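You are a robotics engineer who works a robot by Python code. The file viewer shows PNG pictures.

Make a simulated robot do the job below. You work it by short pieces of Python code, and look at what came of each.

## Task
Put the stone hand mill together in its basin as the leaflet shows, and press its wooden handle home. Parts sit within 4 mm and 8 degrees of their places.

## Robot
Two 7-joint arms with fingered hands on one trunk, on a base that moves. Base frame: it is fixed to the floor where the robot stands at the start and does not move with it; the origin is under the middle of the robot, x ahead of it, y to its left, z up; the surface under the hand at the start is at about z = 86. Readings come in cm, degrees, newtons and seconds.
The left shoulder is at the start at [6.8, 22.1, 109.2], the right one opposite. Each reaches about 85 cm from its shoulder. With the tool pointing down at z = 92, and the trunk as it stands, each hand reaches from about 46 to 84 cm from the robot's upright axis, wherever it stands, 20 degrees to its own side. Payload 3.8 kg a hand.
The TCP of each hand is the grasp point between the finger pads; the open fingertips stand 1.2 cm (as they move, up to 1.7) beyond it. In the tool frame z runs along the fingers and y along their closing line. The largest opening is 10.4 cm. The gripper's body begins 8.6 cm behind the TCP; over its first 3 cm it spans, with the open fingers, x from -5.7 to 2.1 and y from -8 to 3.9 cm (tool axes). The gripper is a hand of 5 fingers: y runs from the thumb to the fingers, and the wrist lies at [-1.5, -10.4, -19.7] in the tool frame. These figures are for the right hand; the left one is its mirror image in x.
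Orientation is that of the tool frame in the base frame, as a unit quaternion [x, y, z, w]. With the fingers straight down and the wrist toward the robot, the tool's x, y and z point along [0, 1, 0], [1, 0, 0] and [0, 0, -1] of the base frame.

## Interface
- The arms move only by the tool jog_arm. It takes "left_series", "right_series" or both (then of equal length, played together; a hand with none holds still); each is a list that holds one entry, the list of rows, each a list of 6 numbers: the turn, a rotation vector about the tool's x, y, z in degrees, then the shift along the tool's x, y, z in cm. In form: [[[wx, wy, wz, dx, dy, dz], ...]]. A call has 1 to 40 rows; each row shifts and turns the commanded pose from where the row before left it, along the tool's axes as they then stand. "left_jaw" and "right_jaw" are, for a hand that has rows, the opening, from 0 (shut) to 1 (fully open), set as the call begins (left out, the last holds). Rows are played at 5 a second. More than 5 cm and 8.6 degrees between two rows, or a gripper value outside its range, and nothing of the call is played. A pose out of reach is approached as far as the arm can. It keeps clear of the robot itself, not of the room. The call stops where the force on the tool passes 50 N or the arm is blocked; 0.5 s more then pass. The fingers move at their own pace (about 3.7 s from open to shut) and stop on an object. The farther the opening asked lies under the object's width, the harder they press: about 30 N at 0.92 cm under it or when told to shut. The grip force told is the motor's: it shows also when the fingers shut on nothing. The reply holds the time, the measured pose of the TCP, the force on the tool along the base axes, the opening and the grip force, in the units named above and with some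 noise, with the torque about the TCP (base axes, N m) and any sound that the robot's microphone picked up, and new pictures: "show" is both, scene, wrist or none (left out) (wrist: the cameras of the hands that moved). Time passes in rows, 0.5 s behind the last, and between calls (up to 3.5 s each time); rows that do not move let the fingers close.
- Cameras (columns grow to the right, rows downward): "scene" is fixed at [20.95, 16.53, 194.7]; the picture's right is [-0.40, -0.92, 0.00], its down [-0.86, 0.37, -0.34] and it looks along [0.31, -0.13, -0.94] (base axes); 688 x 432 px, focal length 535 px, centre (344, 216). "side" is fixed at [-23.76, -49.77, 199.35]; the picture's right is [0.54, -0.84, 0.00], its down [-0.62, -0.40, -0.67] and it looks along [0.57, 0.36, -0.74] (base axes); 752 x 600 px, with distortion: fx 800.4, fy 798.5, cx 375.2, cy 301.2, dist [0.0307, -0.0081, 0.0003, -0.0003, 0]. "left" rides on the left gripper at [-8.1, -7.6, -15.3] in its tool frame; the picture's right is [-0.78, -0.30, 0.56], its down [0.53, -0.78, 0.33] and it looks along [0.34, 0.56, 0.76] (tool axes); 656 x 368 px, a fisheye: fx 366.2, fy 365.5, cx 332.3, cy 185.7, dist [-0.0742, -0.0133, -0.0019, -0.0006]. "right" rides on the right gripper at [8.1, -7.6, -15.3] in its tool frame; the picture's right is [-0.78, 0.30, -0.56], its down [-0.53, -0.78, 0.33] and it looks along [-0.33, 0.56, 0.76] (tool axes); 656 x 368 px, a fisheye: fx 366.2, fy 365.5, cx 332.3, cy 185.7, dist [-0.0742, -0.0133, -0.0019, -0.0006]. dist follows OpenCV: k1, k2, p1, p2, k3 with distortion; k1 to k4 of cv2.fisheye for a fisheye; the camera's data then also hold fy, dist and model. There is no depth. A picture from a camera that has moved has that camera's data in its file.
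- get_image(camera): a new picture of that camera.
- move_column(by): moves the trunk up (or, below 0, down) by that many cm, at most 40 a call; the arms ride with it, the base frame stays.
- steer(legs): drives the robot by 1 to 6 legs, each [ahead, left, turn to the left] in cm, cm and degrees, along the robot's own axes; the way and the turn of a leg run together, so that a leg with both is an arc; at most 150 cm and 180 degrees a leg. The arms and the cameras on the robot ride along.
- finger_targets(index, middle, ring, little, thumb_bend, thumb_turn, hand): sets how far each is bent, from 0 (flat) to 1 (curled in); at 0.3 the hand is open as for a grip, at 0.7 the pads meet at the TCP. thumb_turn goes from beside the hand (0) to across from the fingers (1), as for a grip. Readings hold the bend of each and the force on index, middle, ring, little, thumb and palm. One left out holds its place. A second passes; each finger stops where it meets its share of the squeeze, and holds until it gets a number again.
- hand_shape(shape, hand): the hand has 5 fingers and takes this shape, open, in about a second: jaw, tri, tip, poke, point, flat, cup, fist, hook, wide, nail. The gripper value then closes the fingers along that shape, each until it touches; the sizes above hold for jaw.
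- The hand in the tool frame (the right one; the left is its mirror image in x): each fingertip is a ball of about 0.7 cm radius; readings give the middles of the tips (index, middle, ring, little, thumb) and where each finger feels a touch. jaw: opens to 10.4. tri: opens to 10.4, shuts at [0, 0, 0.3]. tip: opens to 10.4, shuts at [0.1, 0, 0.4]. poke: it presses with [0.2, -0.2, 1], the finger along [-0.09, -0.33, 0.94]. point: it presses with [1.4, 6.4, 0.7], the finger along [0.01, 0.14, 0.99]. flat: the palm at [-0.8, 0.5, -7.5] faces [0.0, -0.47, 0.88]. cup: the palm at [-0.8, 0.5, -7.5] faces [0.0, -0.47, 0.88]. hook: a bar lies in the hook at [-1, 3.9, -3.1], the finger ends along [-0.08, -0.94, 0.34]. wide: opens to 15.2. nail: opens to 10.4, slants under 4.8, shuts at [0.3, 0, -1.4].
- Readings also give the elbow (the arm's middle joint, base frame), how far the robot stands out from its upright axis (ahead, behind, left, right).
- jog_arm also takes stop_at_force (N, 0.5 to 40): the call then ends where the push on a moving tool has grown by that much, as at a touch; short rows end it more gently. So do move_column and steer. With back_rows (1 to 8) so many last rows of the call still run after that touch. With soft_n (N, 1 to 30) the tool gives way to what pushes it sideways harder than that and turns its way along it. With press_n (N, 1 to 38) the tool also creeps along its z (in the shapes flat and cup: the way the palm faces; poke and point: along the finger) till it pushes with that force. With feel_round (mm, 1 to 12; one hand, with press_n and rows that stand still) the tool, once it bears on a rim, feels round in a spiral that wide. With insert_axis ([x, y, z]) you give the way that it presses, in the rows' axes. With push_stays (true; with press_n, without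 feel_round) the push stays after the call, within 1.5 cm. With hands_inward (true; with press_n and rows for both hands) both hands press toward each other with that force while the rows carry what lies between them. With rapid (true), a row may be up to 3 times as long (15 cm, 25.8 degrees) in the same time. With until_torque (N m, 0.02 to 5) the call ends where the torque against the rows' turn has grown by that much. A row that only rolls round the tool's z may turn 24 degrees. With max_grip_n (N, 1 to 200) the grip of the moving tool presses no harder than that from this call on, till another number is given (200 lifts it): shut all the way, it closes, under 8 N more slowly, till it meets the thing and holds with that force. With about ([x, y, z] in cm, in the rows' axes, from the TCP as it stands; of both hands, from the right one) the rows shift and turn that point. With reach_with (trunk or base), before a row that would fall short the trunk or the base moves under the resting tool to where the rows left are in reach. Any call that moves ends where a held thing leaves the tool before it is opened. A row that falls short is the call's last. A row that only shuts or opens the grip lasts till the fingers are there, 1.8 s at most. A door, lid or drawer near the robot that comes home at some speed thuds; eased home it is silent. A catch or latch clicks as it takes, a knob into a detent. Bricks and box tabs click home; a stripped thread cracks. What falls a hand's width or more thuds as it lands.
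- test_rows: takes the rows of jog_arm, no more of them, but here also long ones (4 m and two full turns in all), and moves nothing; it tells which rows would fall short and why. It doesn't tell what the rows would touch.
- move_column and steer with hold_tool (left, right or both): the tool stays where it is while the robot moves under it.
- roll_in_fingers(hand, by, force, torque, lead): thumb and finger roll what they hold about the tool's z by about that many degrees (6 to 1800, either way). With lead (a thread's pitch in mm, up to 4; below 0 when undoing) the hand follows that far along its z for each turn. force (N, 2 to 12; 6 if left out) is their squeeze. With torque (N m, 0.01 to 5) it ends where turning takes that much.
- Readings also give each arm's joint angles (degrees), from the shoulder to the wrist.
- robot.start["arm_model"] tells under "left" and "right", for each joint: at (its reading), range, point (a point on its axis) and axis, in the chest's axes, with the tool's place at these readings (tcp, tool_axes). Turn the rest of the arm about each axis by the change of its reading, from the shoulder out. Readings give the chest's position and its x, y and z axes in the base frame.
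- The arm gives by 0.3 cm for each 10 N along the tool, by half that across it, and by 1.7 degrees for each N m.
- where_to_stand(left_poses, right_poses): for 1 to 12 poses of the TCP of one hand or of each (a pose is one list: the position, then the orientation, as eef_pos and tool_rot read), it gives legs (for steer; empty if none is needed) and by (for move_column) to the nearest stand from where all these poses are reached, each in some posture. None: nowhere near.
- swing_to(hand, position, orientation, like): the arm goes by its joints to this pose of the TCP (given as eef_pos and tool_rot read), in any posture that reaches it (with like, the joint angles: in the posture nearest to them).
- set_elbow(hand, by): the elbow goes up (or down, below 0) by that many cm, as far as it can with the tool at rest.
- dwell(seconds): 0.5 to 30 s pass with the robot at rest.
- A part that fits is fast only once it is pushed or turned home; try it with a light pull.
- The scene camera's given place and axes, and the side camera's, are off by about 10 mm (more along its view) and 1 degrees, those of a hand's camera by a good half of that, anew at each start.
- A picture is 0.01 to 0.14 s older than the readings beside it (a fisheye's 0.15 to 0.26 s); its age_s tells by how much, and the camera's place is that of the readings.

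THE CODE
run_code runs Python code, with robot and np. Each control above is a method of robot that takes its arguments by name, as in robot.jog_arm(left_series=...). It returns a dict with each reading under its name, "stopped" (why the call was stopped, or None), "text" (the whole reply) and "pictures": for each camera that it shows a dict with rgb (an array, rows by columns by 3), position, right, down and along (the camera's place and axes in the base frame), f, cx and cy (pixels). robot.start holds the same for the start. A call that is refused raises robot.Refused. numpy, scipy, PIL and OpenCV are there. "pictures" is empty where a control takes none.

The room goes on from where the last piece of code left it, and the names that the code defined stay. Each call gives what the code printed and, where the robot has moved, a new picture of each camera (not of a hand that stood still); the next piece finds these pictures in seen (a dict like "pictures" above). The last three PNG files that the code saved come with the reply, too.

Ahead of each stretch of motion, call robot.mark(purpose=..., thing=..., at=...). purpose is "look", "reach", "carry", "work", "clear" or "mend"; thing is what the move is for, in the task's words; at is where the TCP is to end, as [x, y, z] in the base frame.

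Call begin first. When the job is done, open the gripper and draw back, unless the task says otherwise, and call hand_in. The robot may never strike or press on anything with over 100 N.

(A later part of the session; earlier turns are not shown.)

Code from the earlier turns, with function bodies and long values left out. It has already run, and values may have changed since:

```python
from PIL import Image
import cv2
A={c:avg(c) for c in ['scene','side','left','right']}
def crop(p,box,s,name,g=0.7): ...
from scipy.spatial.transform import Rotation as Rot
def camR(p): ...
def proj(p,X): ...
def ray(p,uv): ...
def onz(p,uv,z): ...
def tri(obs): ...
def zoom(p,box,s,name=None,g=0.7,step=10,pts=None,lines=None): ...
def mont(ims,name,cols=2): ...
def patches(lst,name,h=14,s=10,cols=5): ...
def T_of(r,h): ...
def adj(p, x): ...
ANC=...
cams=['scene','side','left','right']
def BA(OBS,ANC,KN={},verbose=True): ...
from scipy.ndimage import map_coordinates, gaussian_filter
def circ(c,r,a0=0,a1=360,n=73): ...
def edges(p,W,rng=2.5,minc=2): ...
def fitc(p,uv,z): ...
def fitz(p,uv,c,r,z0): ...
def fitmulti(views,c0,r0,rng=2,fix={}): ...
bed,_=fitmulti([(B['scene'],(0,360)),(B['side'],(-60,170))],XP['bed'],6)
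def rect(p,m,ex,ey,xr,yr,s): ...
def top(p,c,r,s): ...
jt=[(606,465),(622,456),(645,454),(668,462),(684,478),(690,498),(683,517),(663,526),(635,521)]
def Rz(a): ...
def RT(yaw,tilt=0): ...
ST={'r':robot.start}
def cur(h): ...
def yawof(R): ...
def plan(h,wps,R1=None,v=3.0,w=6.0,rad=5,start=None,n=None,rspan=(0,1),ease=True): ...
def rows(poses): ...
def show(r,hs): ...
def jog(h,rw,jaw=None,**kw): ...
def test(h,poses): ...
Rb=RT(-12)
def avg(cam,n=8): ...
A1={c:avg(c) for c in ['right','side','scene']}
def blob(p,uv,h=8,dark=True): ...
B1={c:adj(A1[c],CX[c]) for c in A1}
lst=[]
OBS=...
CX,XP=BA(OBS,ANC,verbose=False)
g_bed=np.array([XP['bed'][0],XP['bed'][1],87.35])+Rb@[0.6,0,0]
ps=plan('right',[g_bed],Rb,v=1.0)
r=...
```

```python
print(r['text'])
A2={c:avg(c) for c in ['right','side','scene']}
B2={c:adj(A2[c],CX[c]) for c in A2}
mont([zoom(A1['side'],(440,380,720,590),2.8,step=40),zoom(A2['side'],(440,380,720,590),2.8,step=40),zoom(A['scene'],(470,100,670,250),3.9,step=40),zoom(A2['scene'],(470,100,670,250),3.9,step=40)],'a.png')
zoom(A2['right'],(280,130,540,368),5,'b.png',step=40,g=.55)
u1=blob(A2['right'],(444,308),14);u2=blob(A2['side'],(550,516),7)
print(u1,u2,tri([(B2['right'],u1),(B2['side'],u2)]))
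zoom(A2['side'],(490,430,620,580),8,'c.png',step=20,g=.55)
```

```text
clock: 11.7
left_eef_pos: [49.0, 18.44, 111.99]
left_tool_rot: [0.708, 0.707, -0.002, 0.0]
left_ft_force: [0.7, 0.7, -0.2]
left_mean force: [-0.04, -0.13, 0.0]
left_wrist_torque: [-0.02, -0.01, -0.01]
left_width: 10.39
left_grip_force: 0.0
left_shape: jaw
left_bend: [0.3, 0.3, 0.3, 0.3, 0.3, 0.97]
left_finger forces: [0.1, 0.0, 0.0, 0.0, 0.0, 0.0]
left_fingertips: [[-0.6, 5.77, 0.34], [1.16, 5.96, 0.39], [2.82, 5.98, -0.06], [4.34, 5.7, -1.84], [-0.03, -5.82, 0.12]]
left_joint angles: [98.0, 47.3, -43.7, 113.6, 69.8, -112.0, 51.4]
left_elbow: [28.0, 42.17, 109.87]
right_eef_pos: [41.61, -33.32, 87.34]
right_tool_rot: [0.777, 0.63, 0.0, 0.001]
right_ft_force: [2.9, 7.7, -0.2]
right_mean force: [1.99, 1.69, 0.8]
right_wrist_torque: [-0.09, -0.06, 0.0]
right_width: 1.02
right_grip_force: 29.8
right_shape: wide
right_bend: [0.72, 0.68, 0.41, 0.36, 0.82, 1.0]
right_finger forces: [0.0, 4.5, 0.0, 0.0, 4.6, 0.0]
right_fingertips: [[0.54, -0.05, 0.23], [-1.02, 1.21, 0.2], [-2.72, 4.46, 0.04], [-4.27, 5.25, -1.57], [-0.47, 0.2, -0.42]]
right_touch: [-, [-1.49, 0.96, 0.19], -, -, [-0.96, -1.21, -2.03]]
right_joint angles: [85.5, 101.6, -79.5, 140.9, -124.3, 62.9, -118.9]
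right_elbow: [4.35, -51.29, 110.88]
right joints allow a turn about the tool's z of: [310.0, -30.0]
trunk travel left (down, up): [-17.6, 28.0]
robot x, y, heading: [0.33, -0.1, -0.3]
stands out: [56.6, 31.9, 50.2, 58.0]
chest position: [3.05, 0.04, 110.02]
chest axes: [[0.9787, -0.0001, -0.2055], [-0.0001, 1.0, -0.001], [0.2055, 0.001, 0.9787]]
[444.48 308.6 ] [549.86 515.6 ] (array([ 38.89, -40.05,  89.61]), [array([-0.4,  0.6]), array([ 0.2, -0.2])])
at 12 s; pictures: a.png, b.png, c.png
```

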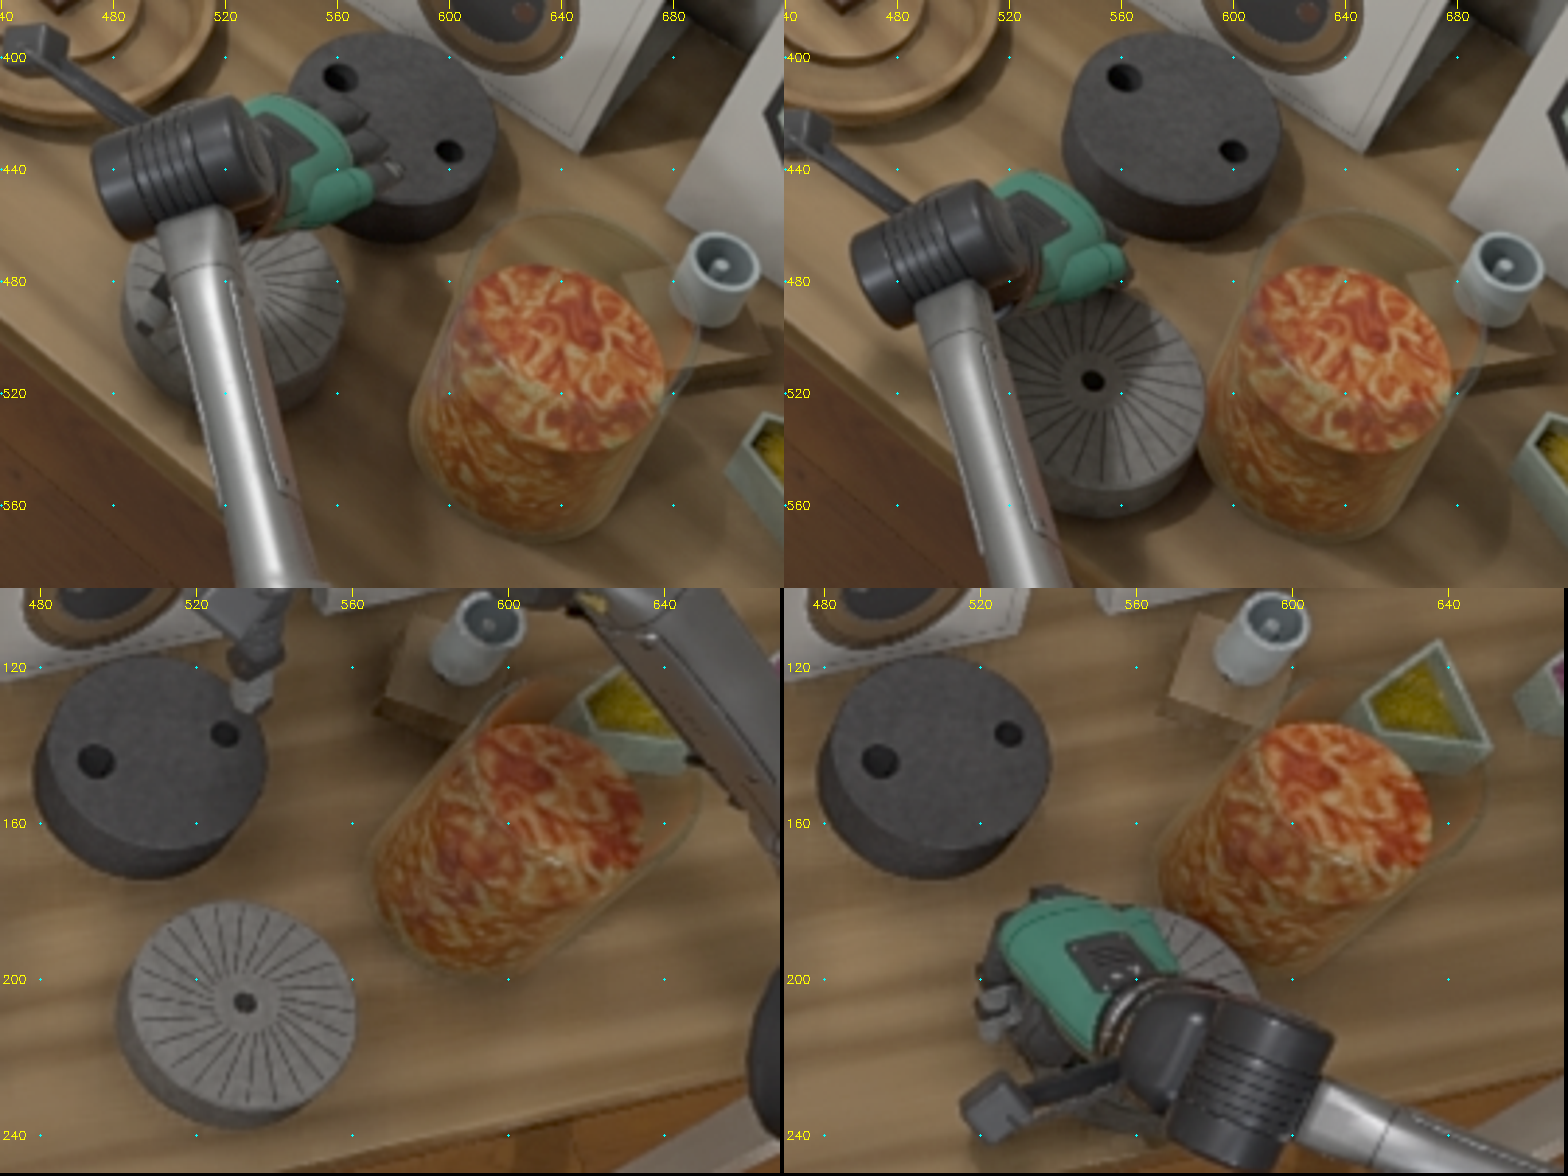

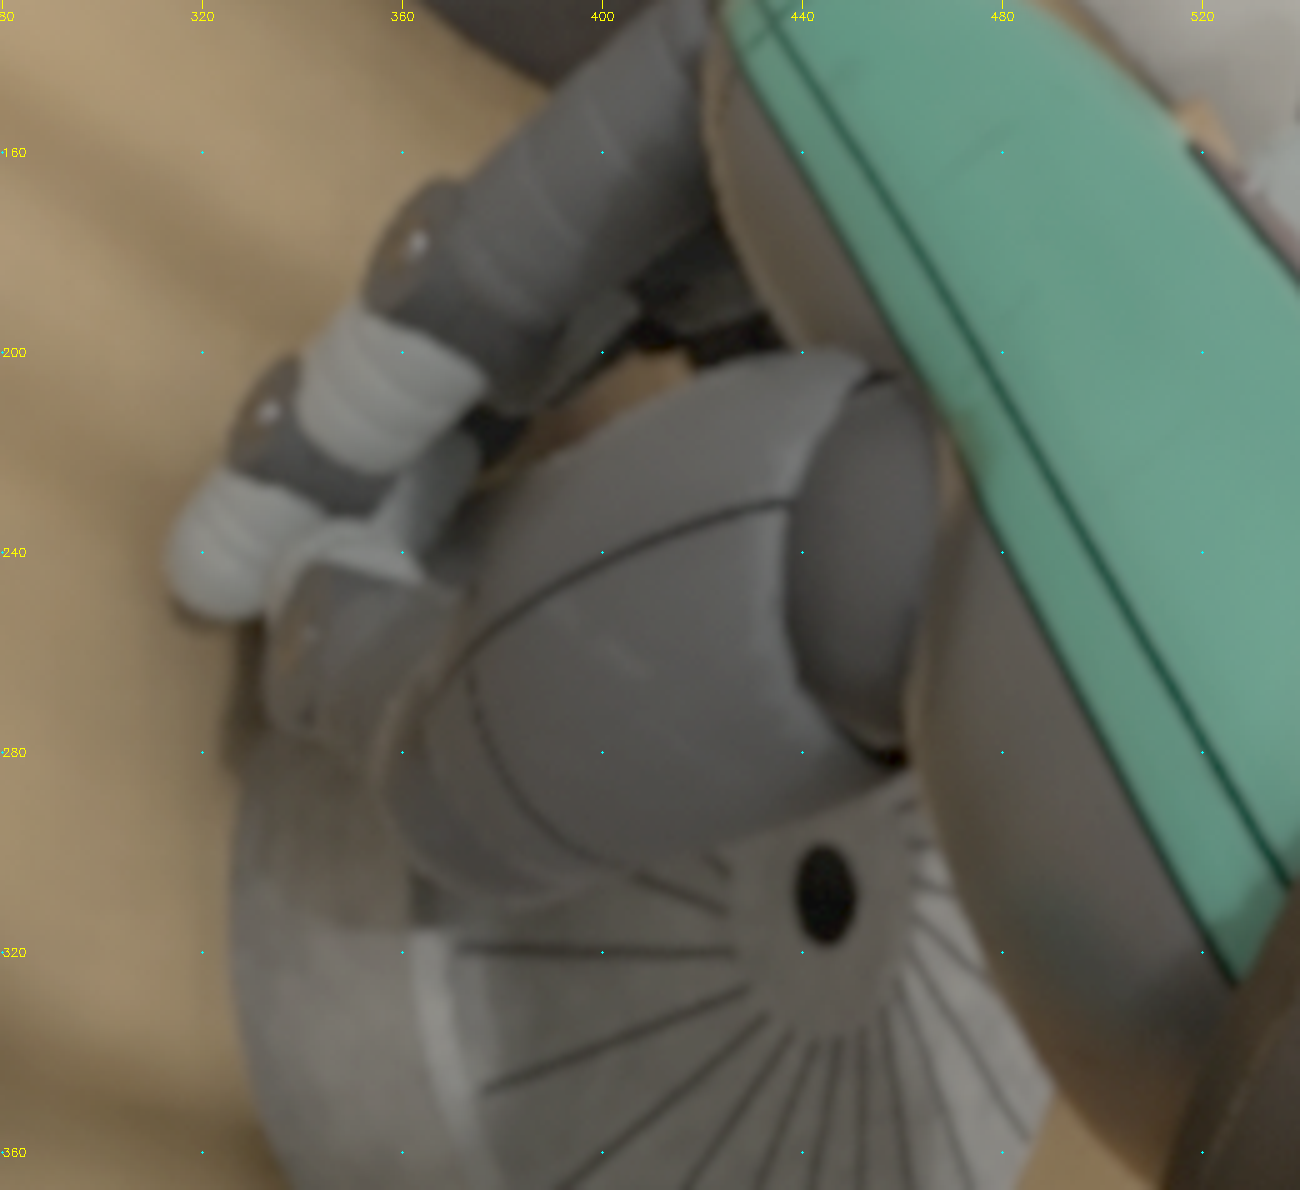

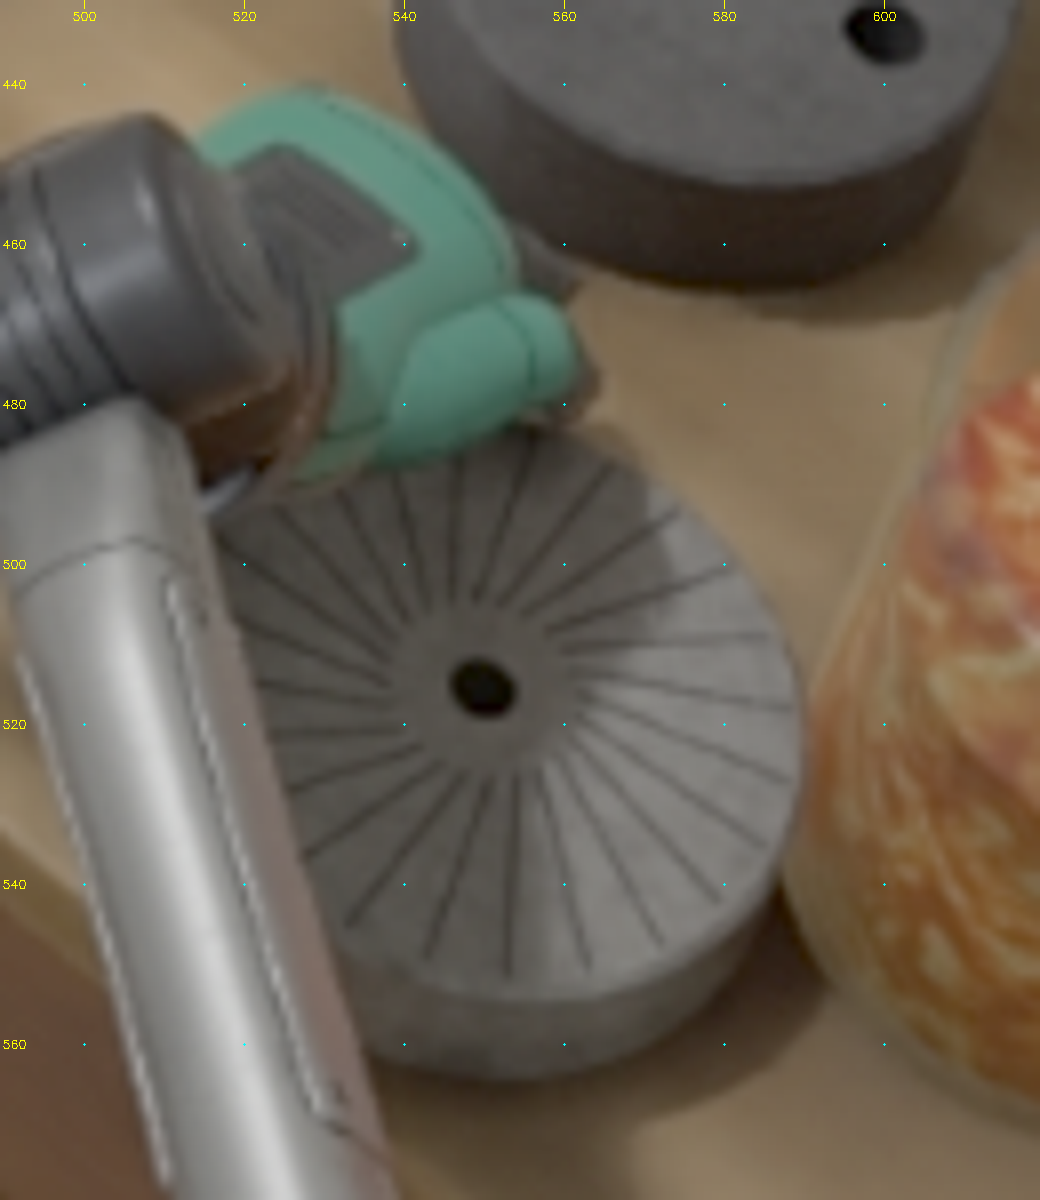

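```python
bed2=tri([(B2['right'],u1),(B2['side'],u2)])[0]
B={c:adj(A[c],CX[c]) for c in cams}; B1={c:adj(A1[c],CX[c]) for c in A1}
jt2=[(u+1.6,v+.6) for u,v in jt]; print('jar',fitc(B['side'],jt2,100.5))
def RL(yaw,lean): return RT(yaw)@Rot.from_euler('y',lean,degrees=True).as_matrix()
for yaw in [0,5,10,15,20]:
  for lean in [-10]:
    ps=[cur('right')]+[(np.array(p,float),RL(y,l)) for p,y,l in [((41.6,-32.7,93),-12,0),((38.9,-40,93),yaw,lean),((38.9,-40,87.8),yaw,lean),((40,-38,94),yaw,lean),((55.6,-16,93),yaw-8,lean),((55.6,-16,89.6),yaw-8,lean)]]
    print(yaw,lean,test('right',ps).split('\n')[0])
p,R=T_of(robot.start,'right')
for a,b in [((535,117),(536,312)),((533.5,127.5),(530.5,328))]:
    X=tri([(B['scene'],a),(B['side'],b)]); print(R.T@(X[0]-p),X[1])
zoom(A1['right'],(240,90,480,368),5,'a.png',step=40,g=.55)
zoom(A1['side'],(470,400,600,530),9,'b.png',step=20,g=.55)
```

```text
jar [ 43.77 -50.74   5.63]
0 -10 every row is in reach
5 -10 every row is in reach
10 -10 every row is in reach
15 -10 every row is in reach
20 -10 right hand would fall short: row 2, 3, 4 (row 2: joint 7 at its end (1 is at the shoulder); short by 1.2 cm and 5.0 degrees; another posture of the arm reaches the last pose; with reach_with the robot looks for a place from which the rows are in reach)
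[ 0.14 -5.1  -2.11] [array([ 0.2, -0.8]), array([-0.7,  0.6])]
[ 0.08 -5.96  0.21] [array([-0. ,  0.1]), array([ 0.1, -0.1])]
at 12 s; pictures: scene, side, a.png, b.png
```

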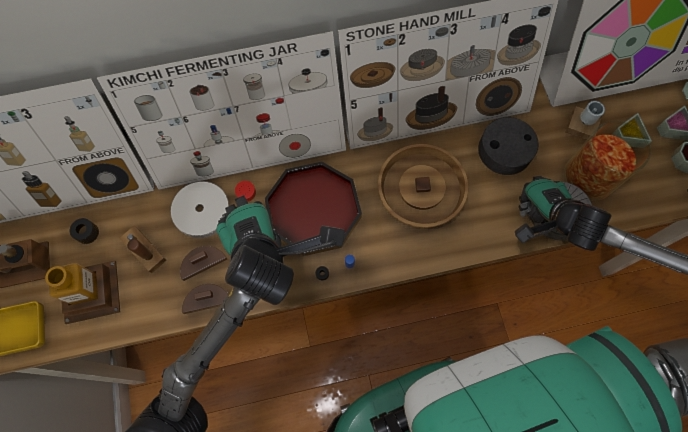

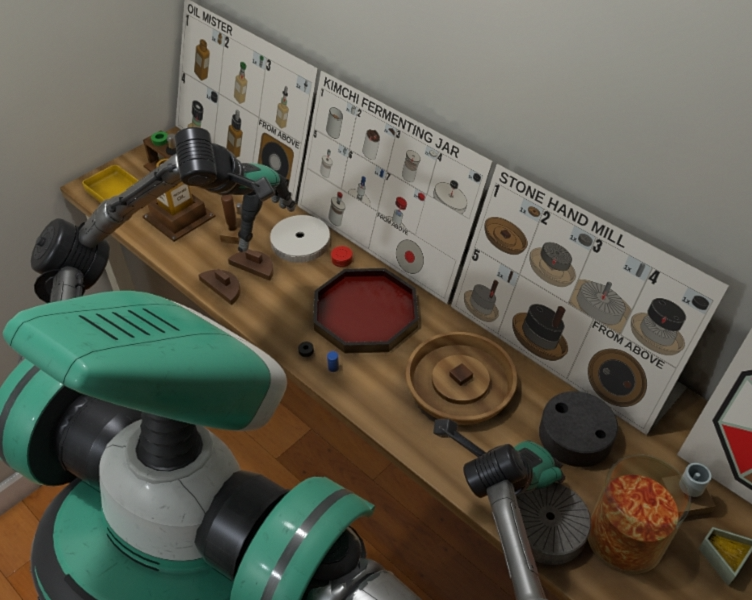

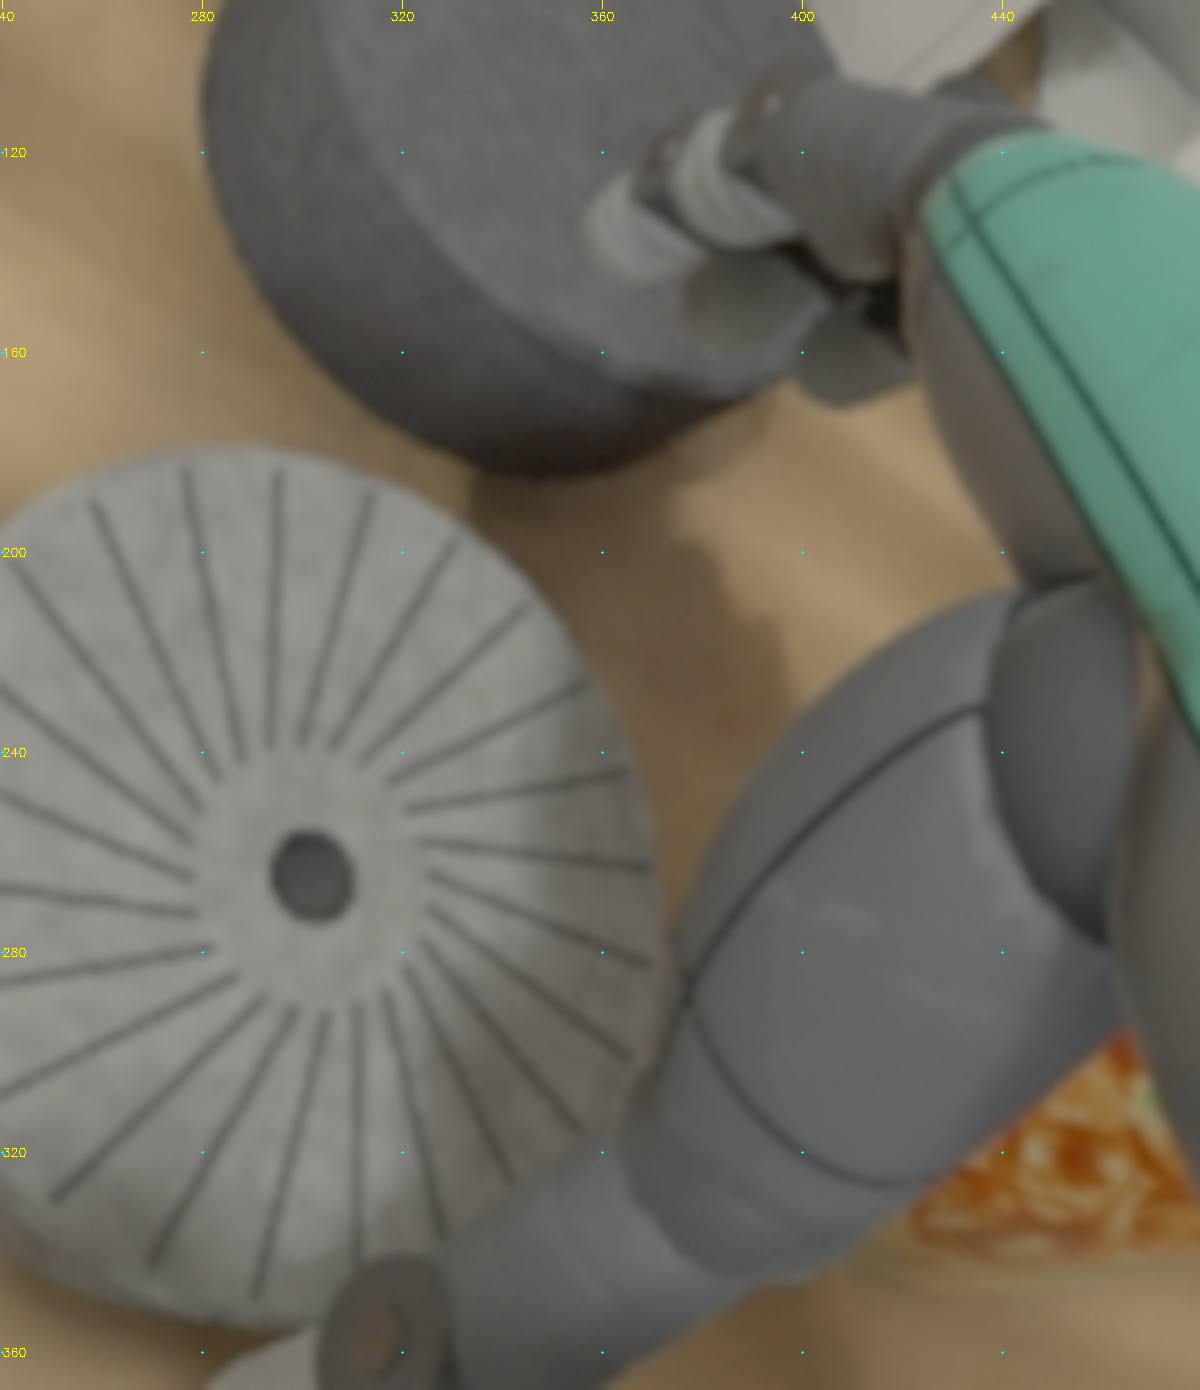

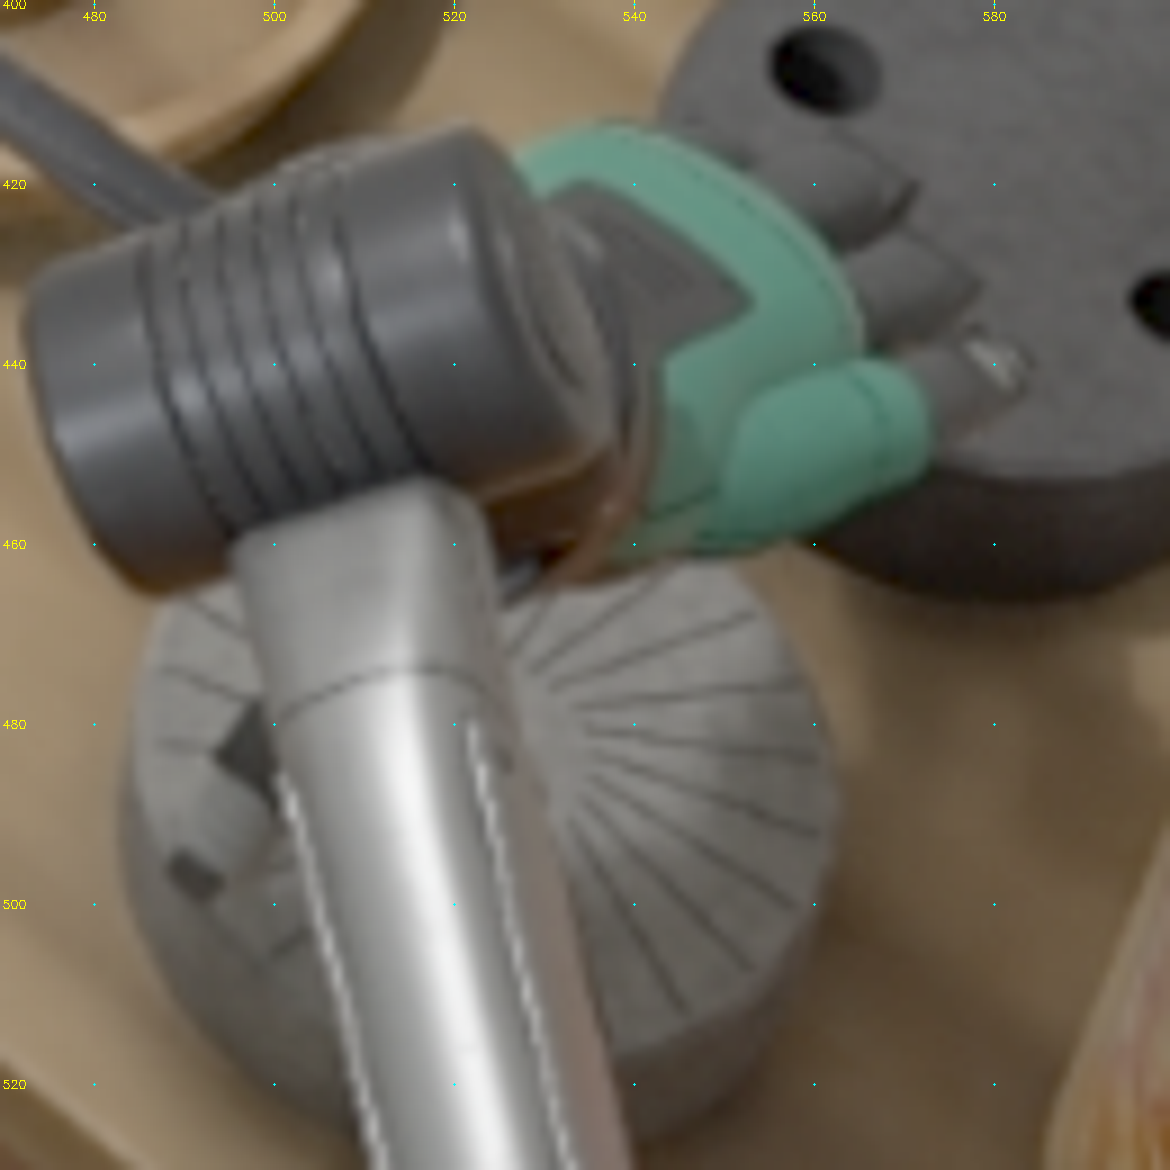

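```python
Rb=RL(10,-10)
g_bed=np.array([bed2[0],bed2[1],88.1])+RT(10)@[0.0,-0.3,0]
robot.mark(purpose='mend',thing='grooved lower stone',at=g_bed.tolist())
p,R=cur('right')
ps=plan('right',[p+[0.1,0.9,1.2],p+[0,1.0,6.3],g_bed+[0,0,5.0]],Rb,v=1.0,rad=2.5,rspan=(0.25,0.9))
print(len(ps))
r=jog('right',rows(ps),jaw=0.93); print(r['right_fingertips'],r['right_bend'],r['right_joint angles'],r['right_elbow'])
A3={c:avg(c) for c in ['right','side','scene']}; B3={c:adj(A3[c],CX[c]) for c in A3}
```

```text
17
t 15.3 stopped: None
right [ 38.72 -40.46  93.03] yaw 9.6 z [0.03, -0.174, -0.984] F [0.4, -0.2, -0.8] T [-0.02, 0.01, 0.03] w 14.08 g 0.1 ff [0.1, 0.0, 0.0, 0.0, 0.0, 0.1]
   right joints allow a turn about the tool's z of [20.0, 0.0]
[[0.66, 7.71, -0.95], [-1.07, 7.81, -0.91], [-2.67, 7.83, -1.21], [-4.53, 7.32, -3.33], [0.0, -7.9, -0.98]] [0.18, 0.19, 0.17, 0.05, 0.0, 1.0] [92.7, 117.2, -75.2, 137.8, -100.2, 57.0, -166.7] [-3.86, -49.29, 111.63]
at 15 s; pictures: scene, right, side
```

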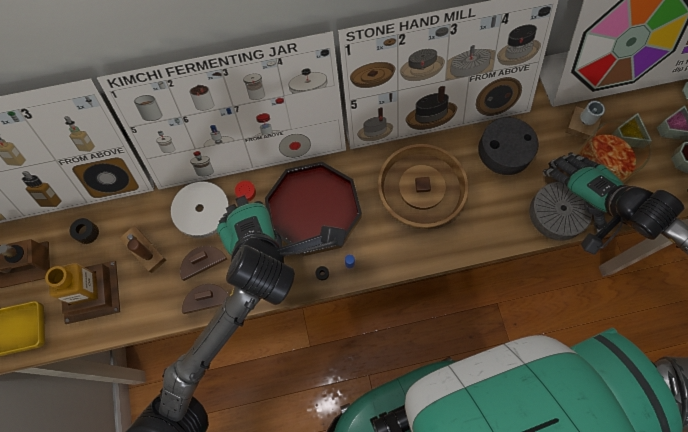

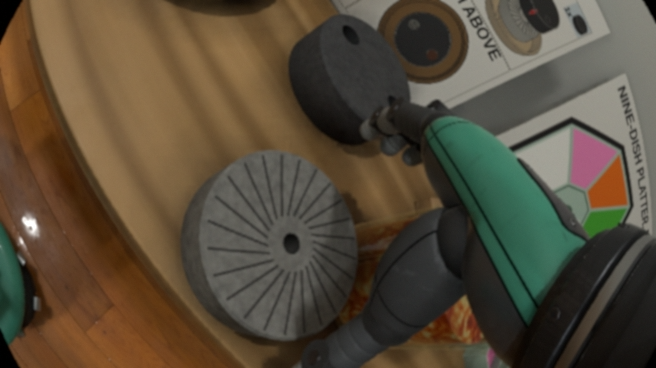

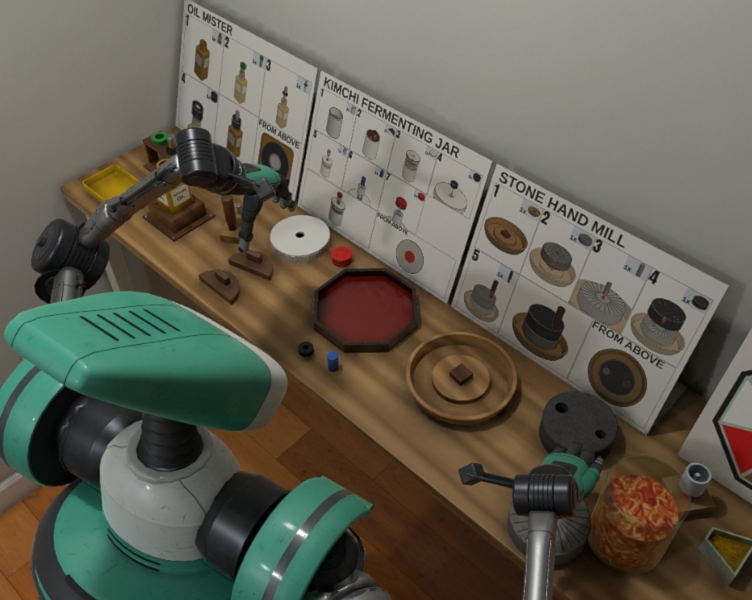

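```python
u3=blob(A3['right'],(291,242),17); u4=blob(A3['scene'],(563,207),5); u5=blob(A3['right'],(351,35),17)
print(tri([(B3['right'],u3),(B3['scene'],u4),(B2['right'],u1),(B2['side'],u2)]), proj(B3['right'],XP['feed']),u5)
u6=blob(A2['right'],(388,28),20); u7=blob(A2['right'],(457,89),11); print(u6,proj(B2['right'],XP['feed']),u7,proj(B2['right'],XP['hh']))
OBS+=[('bed2','right',A3['right'],u3),('bed2','scene',A3['scene'],u4),('bed2','right',A2['right'],u1),('bed2','side',A2['side'],u2),('feed','right',A3['right'],u5-[0,.2]),('feed','right',A2['right'],u6-[0,.3]),('hh','right',A2['right'],u7-[0,.2])]
CX,XP=BA(OBS,ANC)
B={c:adj(A[c],CX[c]) for c in cams}; B1={c:adj(A1[c],CX[c]) for c in A1}; B3={c:adj(A3[c],CX[c]) for c in A3}
def polar(p,c,rs=np.arange(0.9,5.8,.08)):
    g=np.log(p['rgbf'].mean(2)+1); out=[]
    for r in rs:
        uv=proj(p,circ(c,r,0,360,721)[:-1]); out.append(map_coordinates(g,[uv[:,1],uv[:,0]],order=1,mode='nearest'))
    return np.array(out)
def split(P):
    P=P-gaussian_filter(P,(8,20),mode=('nearest','wrap')); F=np.fft.rfft(P,axis=1); G=F.copy(); k=np.arange(F.shape[1]); G[:,np.minimum(k%24,24-k%24)<=4]=0; G[:,70:]=0
    return F[:,24],G
def turn(p1,c1,p2,c2):
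    f1,G1=split(polar(p1,c1)); f2,G2=split(polar(p2,c2))
    cc=np.fft.irfft((G2*G1.conj()).sum(0))/np.sqrt(np.fft.irfft((abs(G1)**2).sum(0))[0]*np.fft.irfft((abs(G2)**2).sum(0))[0])
    g=np.degrees(-np.angle((f2*f1.conj()).sum()))/24
    cand=sorted([(round(float(cc[int(round((g+15*k)*2))%720]),2),round(float(g+15*k),1)) for k in range(-12,12)],reverse=True)[:4]
    return g,cc.argmax()/2,cc.max(),cand
print(turn(B1['right'],XP['bed'],B3['right'],XP['bed2']))
print(fitmulti([(B3['right'],(-40,170)),(B3['scene'],(40,200))],XP['bed2'],6,3))
print('bottom',fitmulti([(B3['right'],(90,150))],[*XP['bed2'][:2],86],6,4,fix={0:XP['bed2'][0],1:XP['bed2'][1],3:6}))
zoom(A3['right'],(170,90,480,368),4,'a.png',step=40,g=.55)
```

```text
(array([ 38.88, -40.01,  89.67]), [array([-0.3,  1.8]), array([-0.3, -0.3]), array([-0.1,  0.6]), array([-0.1, -0.5])]) [[349.28  35.01]] [350.17  34.5 ]
[388.12  28.64] [[389.17  30.77]] [456.66  89.61] [[457.09  91.8 ]]
scene [-0.04  0.53 -0.44] [0.45 0.33 1.03]
side [-0.3   0.21 -0.1 ] [-0.01 -0.72  0.54]
left [ 0.4  -0.14  0.27] [-0.12  0.34  0.42]
right [ 0.17  0.13 -0.24] [ 0.15  0.21 -0.91]
a2 [ 73.36 -22.38 105.  ] [0.23 0.11 0.3 ] [('scene', [-0.0, 0.1]), ('right', [0.1, -0.0])]
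a3 [ 71.27 -32.25 103.81] [0.17 0.09 0.23] [('scene', [-0.2, 0.0]), ('side', [0.0, -0.2]), ('right', [0.0, 0.5])]
a5 [ 71.4  -13.13  93.55] [0.18 0.1  0.27] [('scene', [0.0, -0.2]), ('side', [-0.2, 0.1]), ('right', [0.1, 0.1])]
air [ 54.86 -55.79  93.5 ] [0.18 0.12 0.25] [('scene', [-0.1, -0.1]), ('side', [0.1, -0.0]), ('right', [-0.1, 0.4])]
bed [ 41.72 -34.28  89.73] [0.13 0.1  0.22] [('scene', [0.2, 0.1]), ('side', [-0.2, 0.2]), ('right', [0.2, -0.5])]
bed2 [ 38.93 -39.88  89.73] [0.13 0.09 0.21] [('right', [-0.0, 0.4]), ('scene', [-0.1, -0.1]), ('right', [0.0, -0.0]), ('side', [-0.1, -0.1])]
blue [46.7   4.94 89.53] [0.15 0.11 0.24] [('scene', [-0.0, -0.3]), ('side', [-0.0, 0.0]), ('left', [0.1, 0.3])]
fa [ 66.6  -37.1   92.65] [0.17 0.1  0.23] [('scene', [0.3, -0.0]), ('side', [0.1, 0.0]), ('right', [0.1, 0.2]), ('right', [-0.6, -0.5])]
feed [ 57.14 -33.51  90.73] [0.14 0.08 0.21] [('scene', [-0.1, 0.1]), ('right', [0.1, 0.0]), ('right', [-0.2, -0.8]), ('side', [0.1, -0.1]), ('right', [-0.5, -0.3]), ('right', [0.7, 1.2])]
fh [ 65.79 -40.98  92.69] [0.17 0.1  0.23] [('scene', [-0.1, -0.0]), ('side', [0.1, 0.1]), ('right', [0.3, 0.7]), ('right', [-0.3, -0.7])]
hdl [64.36 42.41 96.06] [0.27 0.23 0.36] [('scene', [-0.0, 0.1]), ('side', [0.1, -0.1])]
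hh [ 55.81 -40.76  90.74] [0.15 0.1  0.21] [('side', [-0.1, -0.3]), ('scene', [-0.2, -0.1]), ('right', [0.1, 0.7])]
k6 [ 80.1   15.92 102.86] [0.24 0.15 0.28] [('scene', [0.1, -0.1]), ('side', [-0.1, 0.1]), ('left', [-0.2, 0.0])]
k7 [77.9  10.16 99.66] [0.22 0.13 0.27] [('scene', [0.0, -0.1]), ('side', [-0.0, -0.1]), ('left', [0.1, 0.2])]
k8 [78.98 25.3  94.16] [0.27 0.18 0.34] [('scene', [0.0, -0.1]), ('side', [-0.0, -0.1]), ('left', [0.2, 0.2])]
kdot [74.19  5.75 90.74] [0.21 0.12 0.29] [('scene', [0.1, -0.2]), ('side', [-0.1, -0.0]), ('left', [0.1, 0.3]), ('right', [0.1, -0.0])]
lid [70.2  29.48 87.87] [0.26 0.19 0.37] [('scene', [0.0, -0.0]), ('side', [0.0, 0.1]), ('left', [-0.2, 0.1])]
oct [ 63.36 -66.75 100.08] [0.21 0.22 0.24] [('right', [-0.3, -0.4]), ('scene', [0.2, 0.1])]
pin [68.92 44.2  89.93] [0.3  0.26 0.42] [('scene', [-0.0, 0.1]), ('side', [0.1, -0.0])]
red [70.4  19.25 87.69] [0.23 0.16 0.33] [('scene', [-0.1, 0.2]), ('side', [-0.1, 0.3]), ('left', [0.1, -0.7]), ('right', [0.1, -0.6])]
ring [46.84 10.98 87.73] [0.16 0.12 0.26] [('scene', [0.0, 0.1]), ('side', [0.1, -0.0]), ('left', [-0.1, -0.1])]
ten [ 55.6  -15.88  89.39] [0.15 0.09 0.23] [('scene', [0.1, 0.2]), ('side', [-0.1, 0.1]), ('right', [0.4, -0.3]), ('left', [-0.1, -0.4]), ('right', [-0.3, -0.1])]
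[[0.7, -1.1], [0.2, 0.3], [0.0, -0.3], [-0.1, -0.9], [0.8, 0.8], [1.1, 1.7], [0.6, 0.1], [-0.2, 0.9]]
(np.float64(-2.4320752499348273), np.float64(23.5), np.float64(0.2563531581683628), [(0.21, 27.6), (0.18, 12.6), (0.13, -182.4), (0.09, -32.4)])
(array([ 38.95, -39.91,  89.52,   6.  ]), np.float64(0.021422221995889945))
bottom (array([ 38.93, -39.88,  86.51,   6.  ]), np.float64(0.013065559764025458))
at 15 s; pictures: a.png
```

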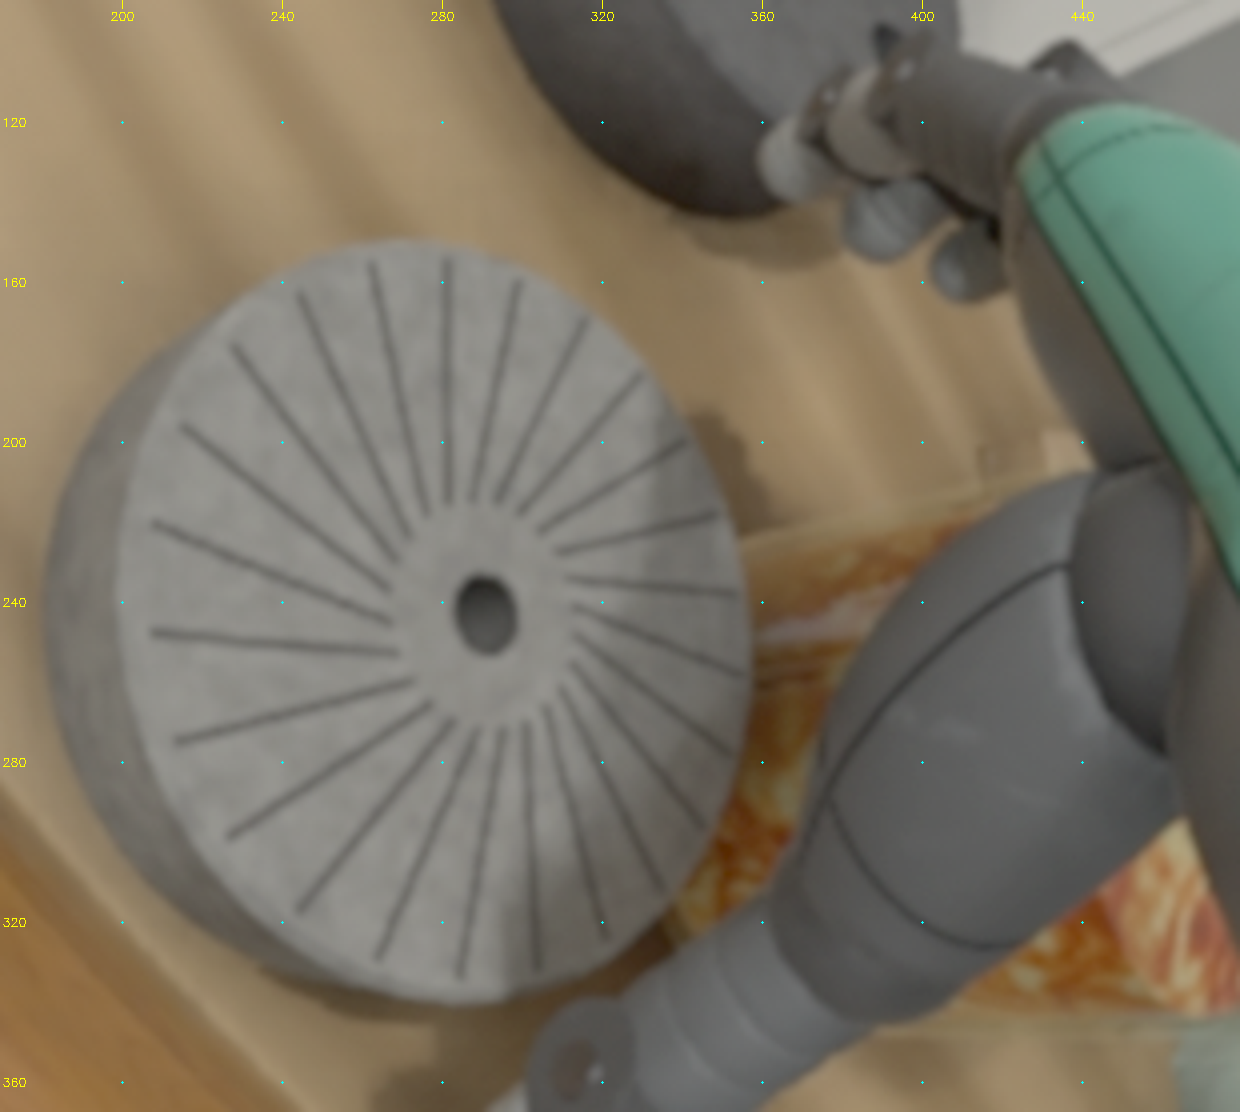

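```python
def tex(p,c):
    rs=np.arange(0.9,5.7,.06); P=polar(p,c,rs)
    Q=P.reshape(len(rs),24,30); hp=(P-gaussian_filter(P,(0,15),mode='wrap')).reshape(len(rs),24,30)
    per=np.median(hp,axis=1,keepdims=True); P2=(Q-per).reshape(len(rs),720); per=np.tile(per,(1,24,1)).reshape(len(rs),720)
    lo=gaussian_filter(P2,(2,4),mode=('nearest','wrap')); M=(lo>np.percentile(lo,70)-.1)&(per>per.max(1,keepdims=True)-.07)
    M=M.astype(float); f=lambda a,s:gaussian_filter(a*M,s,mode=('nearest','wrap'))/(gaussian_filter(M,s,mode=('nearest','wrap'))+1e-3)
    T=np.clip(f(P2,(1,2))-f(P2,(7,14)),-.02,.02)*M
    return T,M
def turn2(p1,c1,p2,c2):
    g=turn(p1,c1,p2,c2)[0]; T1,M1=tex(p1,c1); T2,M2=tex(p2,c2); out=[]
    for k in range(-12,12):
        sft=int(round((g+15*k)*2)); a=np.roll(T1,sft,1); m=np.roll(M1,sft,1)*M2
        out.append((round(float((a*T2).sum()/np.sqrt((a*a*m).sum()*(T2*T2*m).sum()+1e-9)),2),round(float(g+15*k),1)))
    return sorted(out,reverse=True)[:5],T1,T2
o,T1,T2=turn2(B1['right'],XP['bed'],B3['right'],XP['bed2']); print(o)
Image.fromarray(np.uint8(128+np.r_[T1,T2]*6000)).resize((1440,640)).save('a.png')
```

```text
[(0.81, 12.6), (0.28, -167.4), (0.18, -182.4), (0.17, -152.4), (0.15, 102.6)]
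at 15 s; pictures: a.png
```

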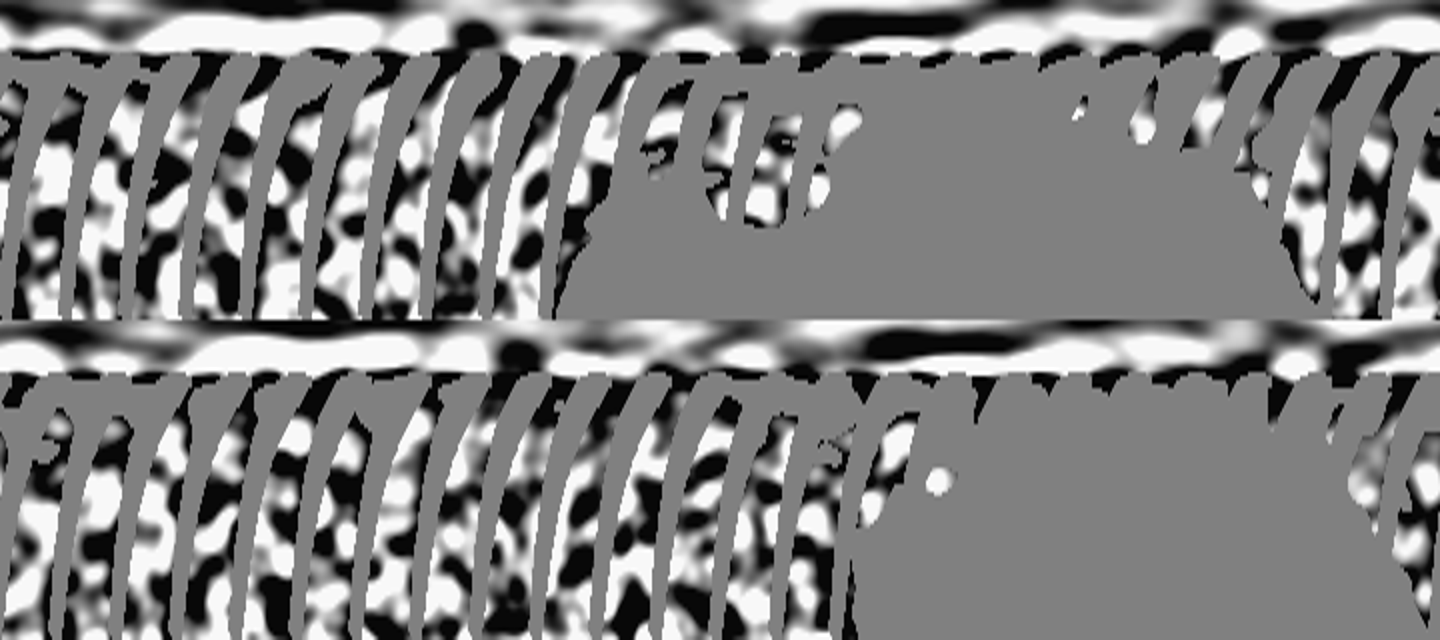

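```python
g_bed=np.array([38.93,-39.89,88.3])+RT(10)@[0.05,-0.25,0]
robot.mark(purpose='reach',thing='grooved lower stone',at=g_bed.tolist())
ps=plan('right',[g_bed],Rb,v=1.0)
r=jog('right',rows(ps),stop_at_force=5)
if not r['stopped']:
    r=jog('right',[[0]*6]*3,jaw=11.7/15.2,max_grip_n=10); print(r['right_fingertips'],r['right_bend'])
    p=adj(avg('right',3),CX['right']); u=blob(p,proj(p,XP['bed2'])[0],22); print(onz(p,u,89.65))
```

```text
t 17.9 stopped: None
right [ 38.59 -39.83  88.32] yaw 10.1 z [0.031, -0.174, -0.984] F [-0.1, -0.1, -0.2] T [0.04, -0.01, 0.0] w 14.08 g 0.1 ff [0.0, 0.0, 0.0, 0.0, 0.0, 0.0]
   right joints allow a turn about the tool's z of [20.0, 0.0]
t 19.5 stopped: None
right [ 38.63 -39.77  88.44] yaw 10.2 z [0.034, -0.171, -0.985] F [-0.1, -0.6, 1.6] T [0.07, -0.13, 0.09] w 12.21 g 9.7 ff [5.3, 0.8, 0.0, 0.1, 6.1, 0.1]
   left_mean force [0.09, -0.05, -0.29]
   right_mean force [0.14, 0.03, 0.48]
   right_touch [[0.6, 6.09, -1.18], [-1.11, 6.16, -0.23], None, None, [-0.1, -5.65, -0.79]]
   right joints allow a turn about the tool's z of [20.0, 0.0]
[[0.62, 6.74, -0.32], [-1.08, 6.69, -0.25], [-2.68, 6.36, -0.15], [-4.31, 6.01, -2.14], [-0.03, -6.42, -0.14]] [0.26, 0.26, 0.27, 0.26, 0.12, 0.98]
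[ 39.1  -39.94  89.65]
at 19 s; pictures: scene, right, side
```

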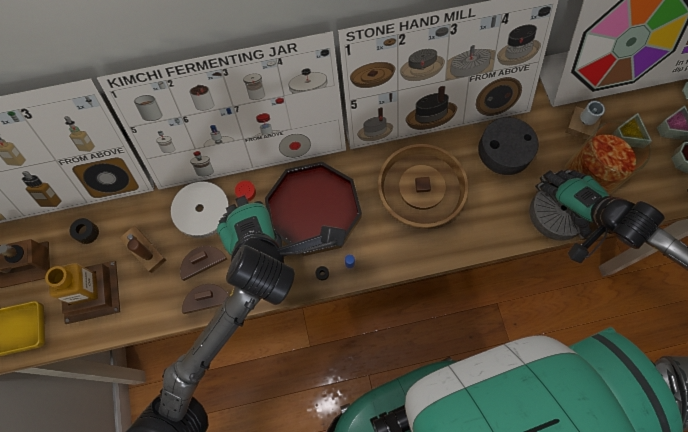

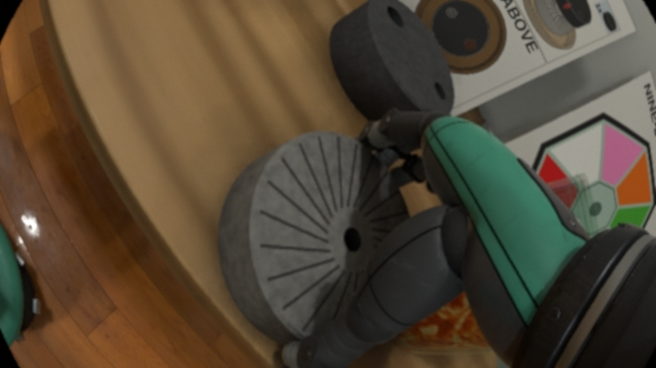

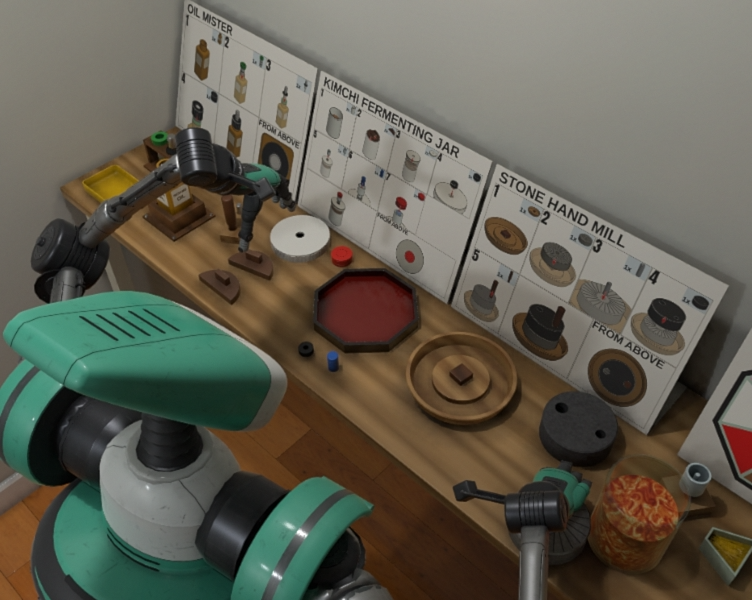

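```python
def stone_in_hand(guess,z,n=3):
    p=adj(avg('right',n),CX['right']); u=blob(p,proj(p,[*guess[:2],z])[0],22); X=onz(p,u,z); q,R=cur('right')
    print('stone',X,'in tool',R.T@(X-q),'px',u); return X,p
r=jog('right',[[0]*6]*2,jaw=11.2/15.2,max_grip_n=20); print(r['right_fingertips'],r['right_bend'])
X,p=stone_in_hand([39.1,-39.9],89.55)
```

```text
t 20.3 stopped: None
right [ 38.63 -39.77  88.55] yaw 10.3 z [0.037, -0.171, -0.985] F [-0.1, 0.5, 4.2] T [0.06, -0.02, 0.12] w 11.77 g 19.6 ff [13.5, 4.5, 2.9, 0.1, 21.0, 0.0]
   left_mean force [-0.11, 0.09, -0.19]
   right_mean force [-0.2, -0.17, 3.0]
   right_touch [[0.66, 6.11, -1.07], [-1.09, 6.12, -0.02], [-2.5, 5.6, -0.28], None, [0.06, -5.71, -0.87]]
   right joints allow a turn about the tool's z of [20.0, 0.0]
[[0.59, 6.62, -0.22], [-1.09, 6.65, 0.0], [-2.83, 6.15, -0.07], [-4.28, 5.77, -1.99], [-0.04, -6.31, -0.1]] [0.26, 0.26, 0.29, 0.3, 0.38, 0.98]
stone [ 38.97 -40.03  89.55] in tool [-0.49  0.29 -0.93] px [351.45 239.97]
at 20 s; pictures: scene, right, side
```

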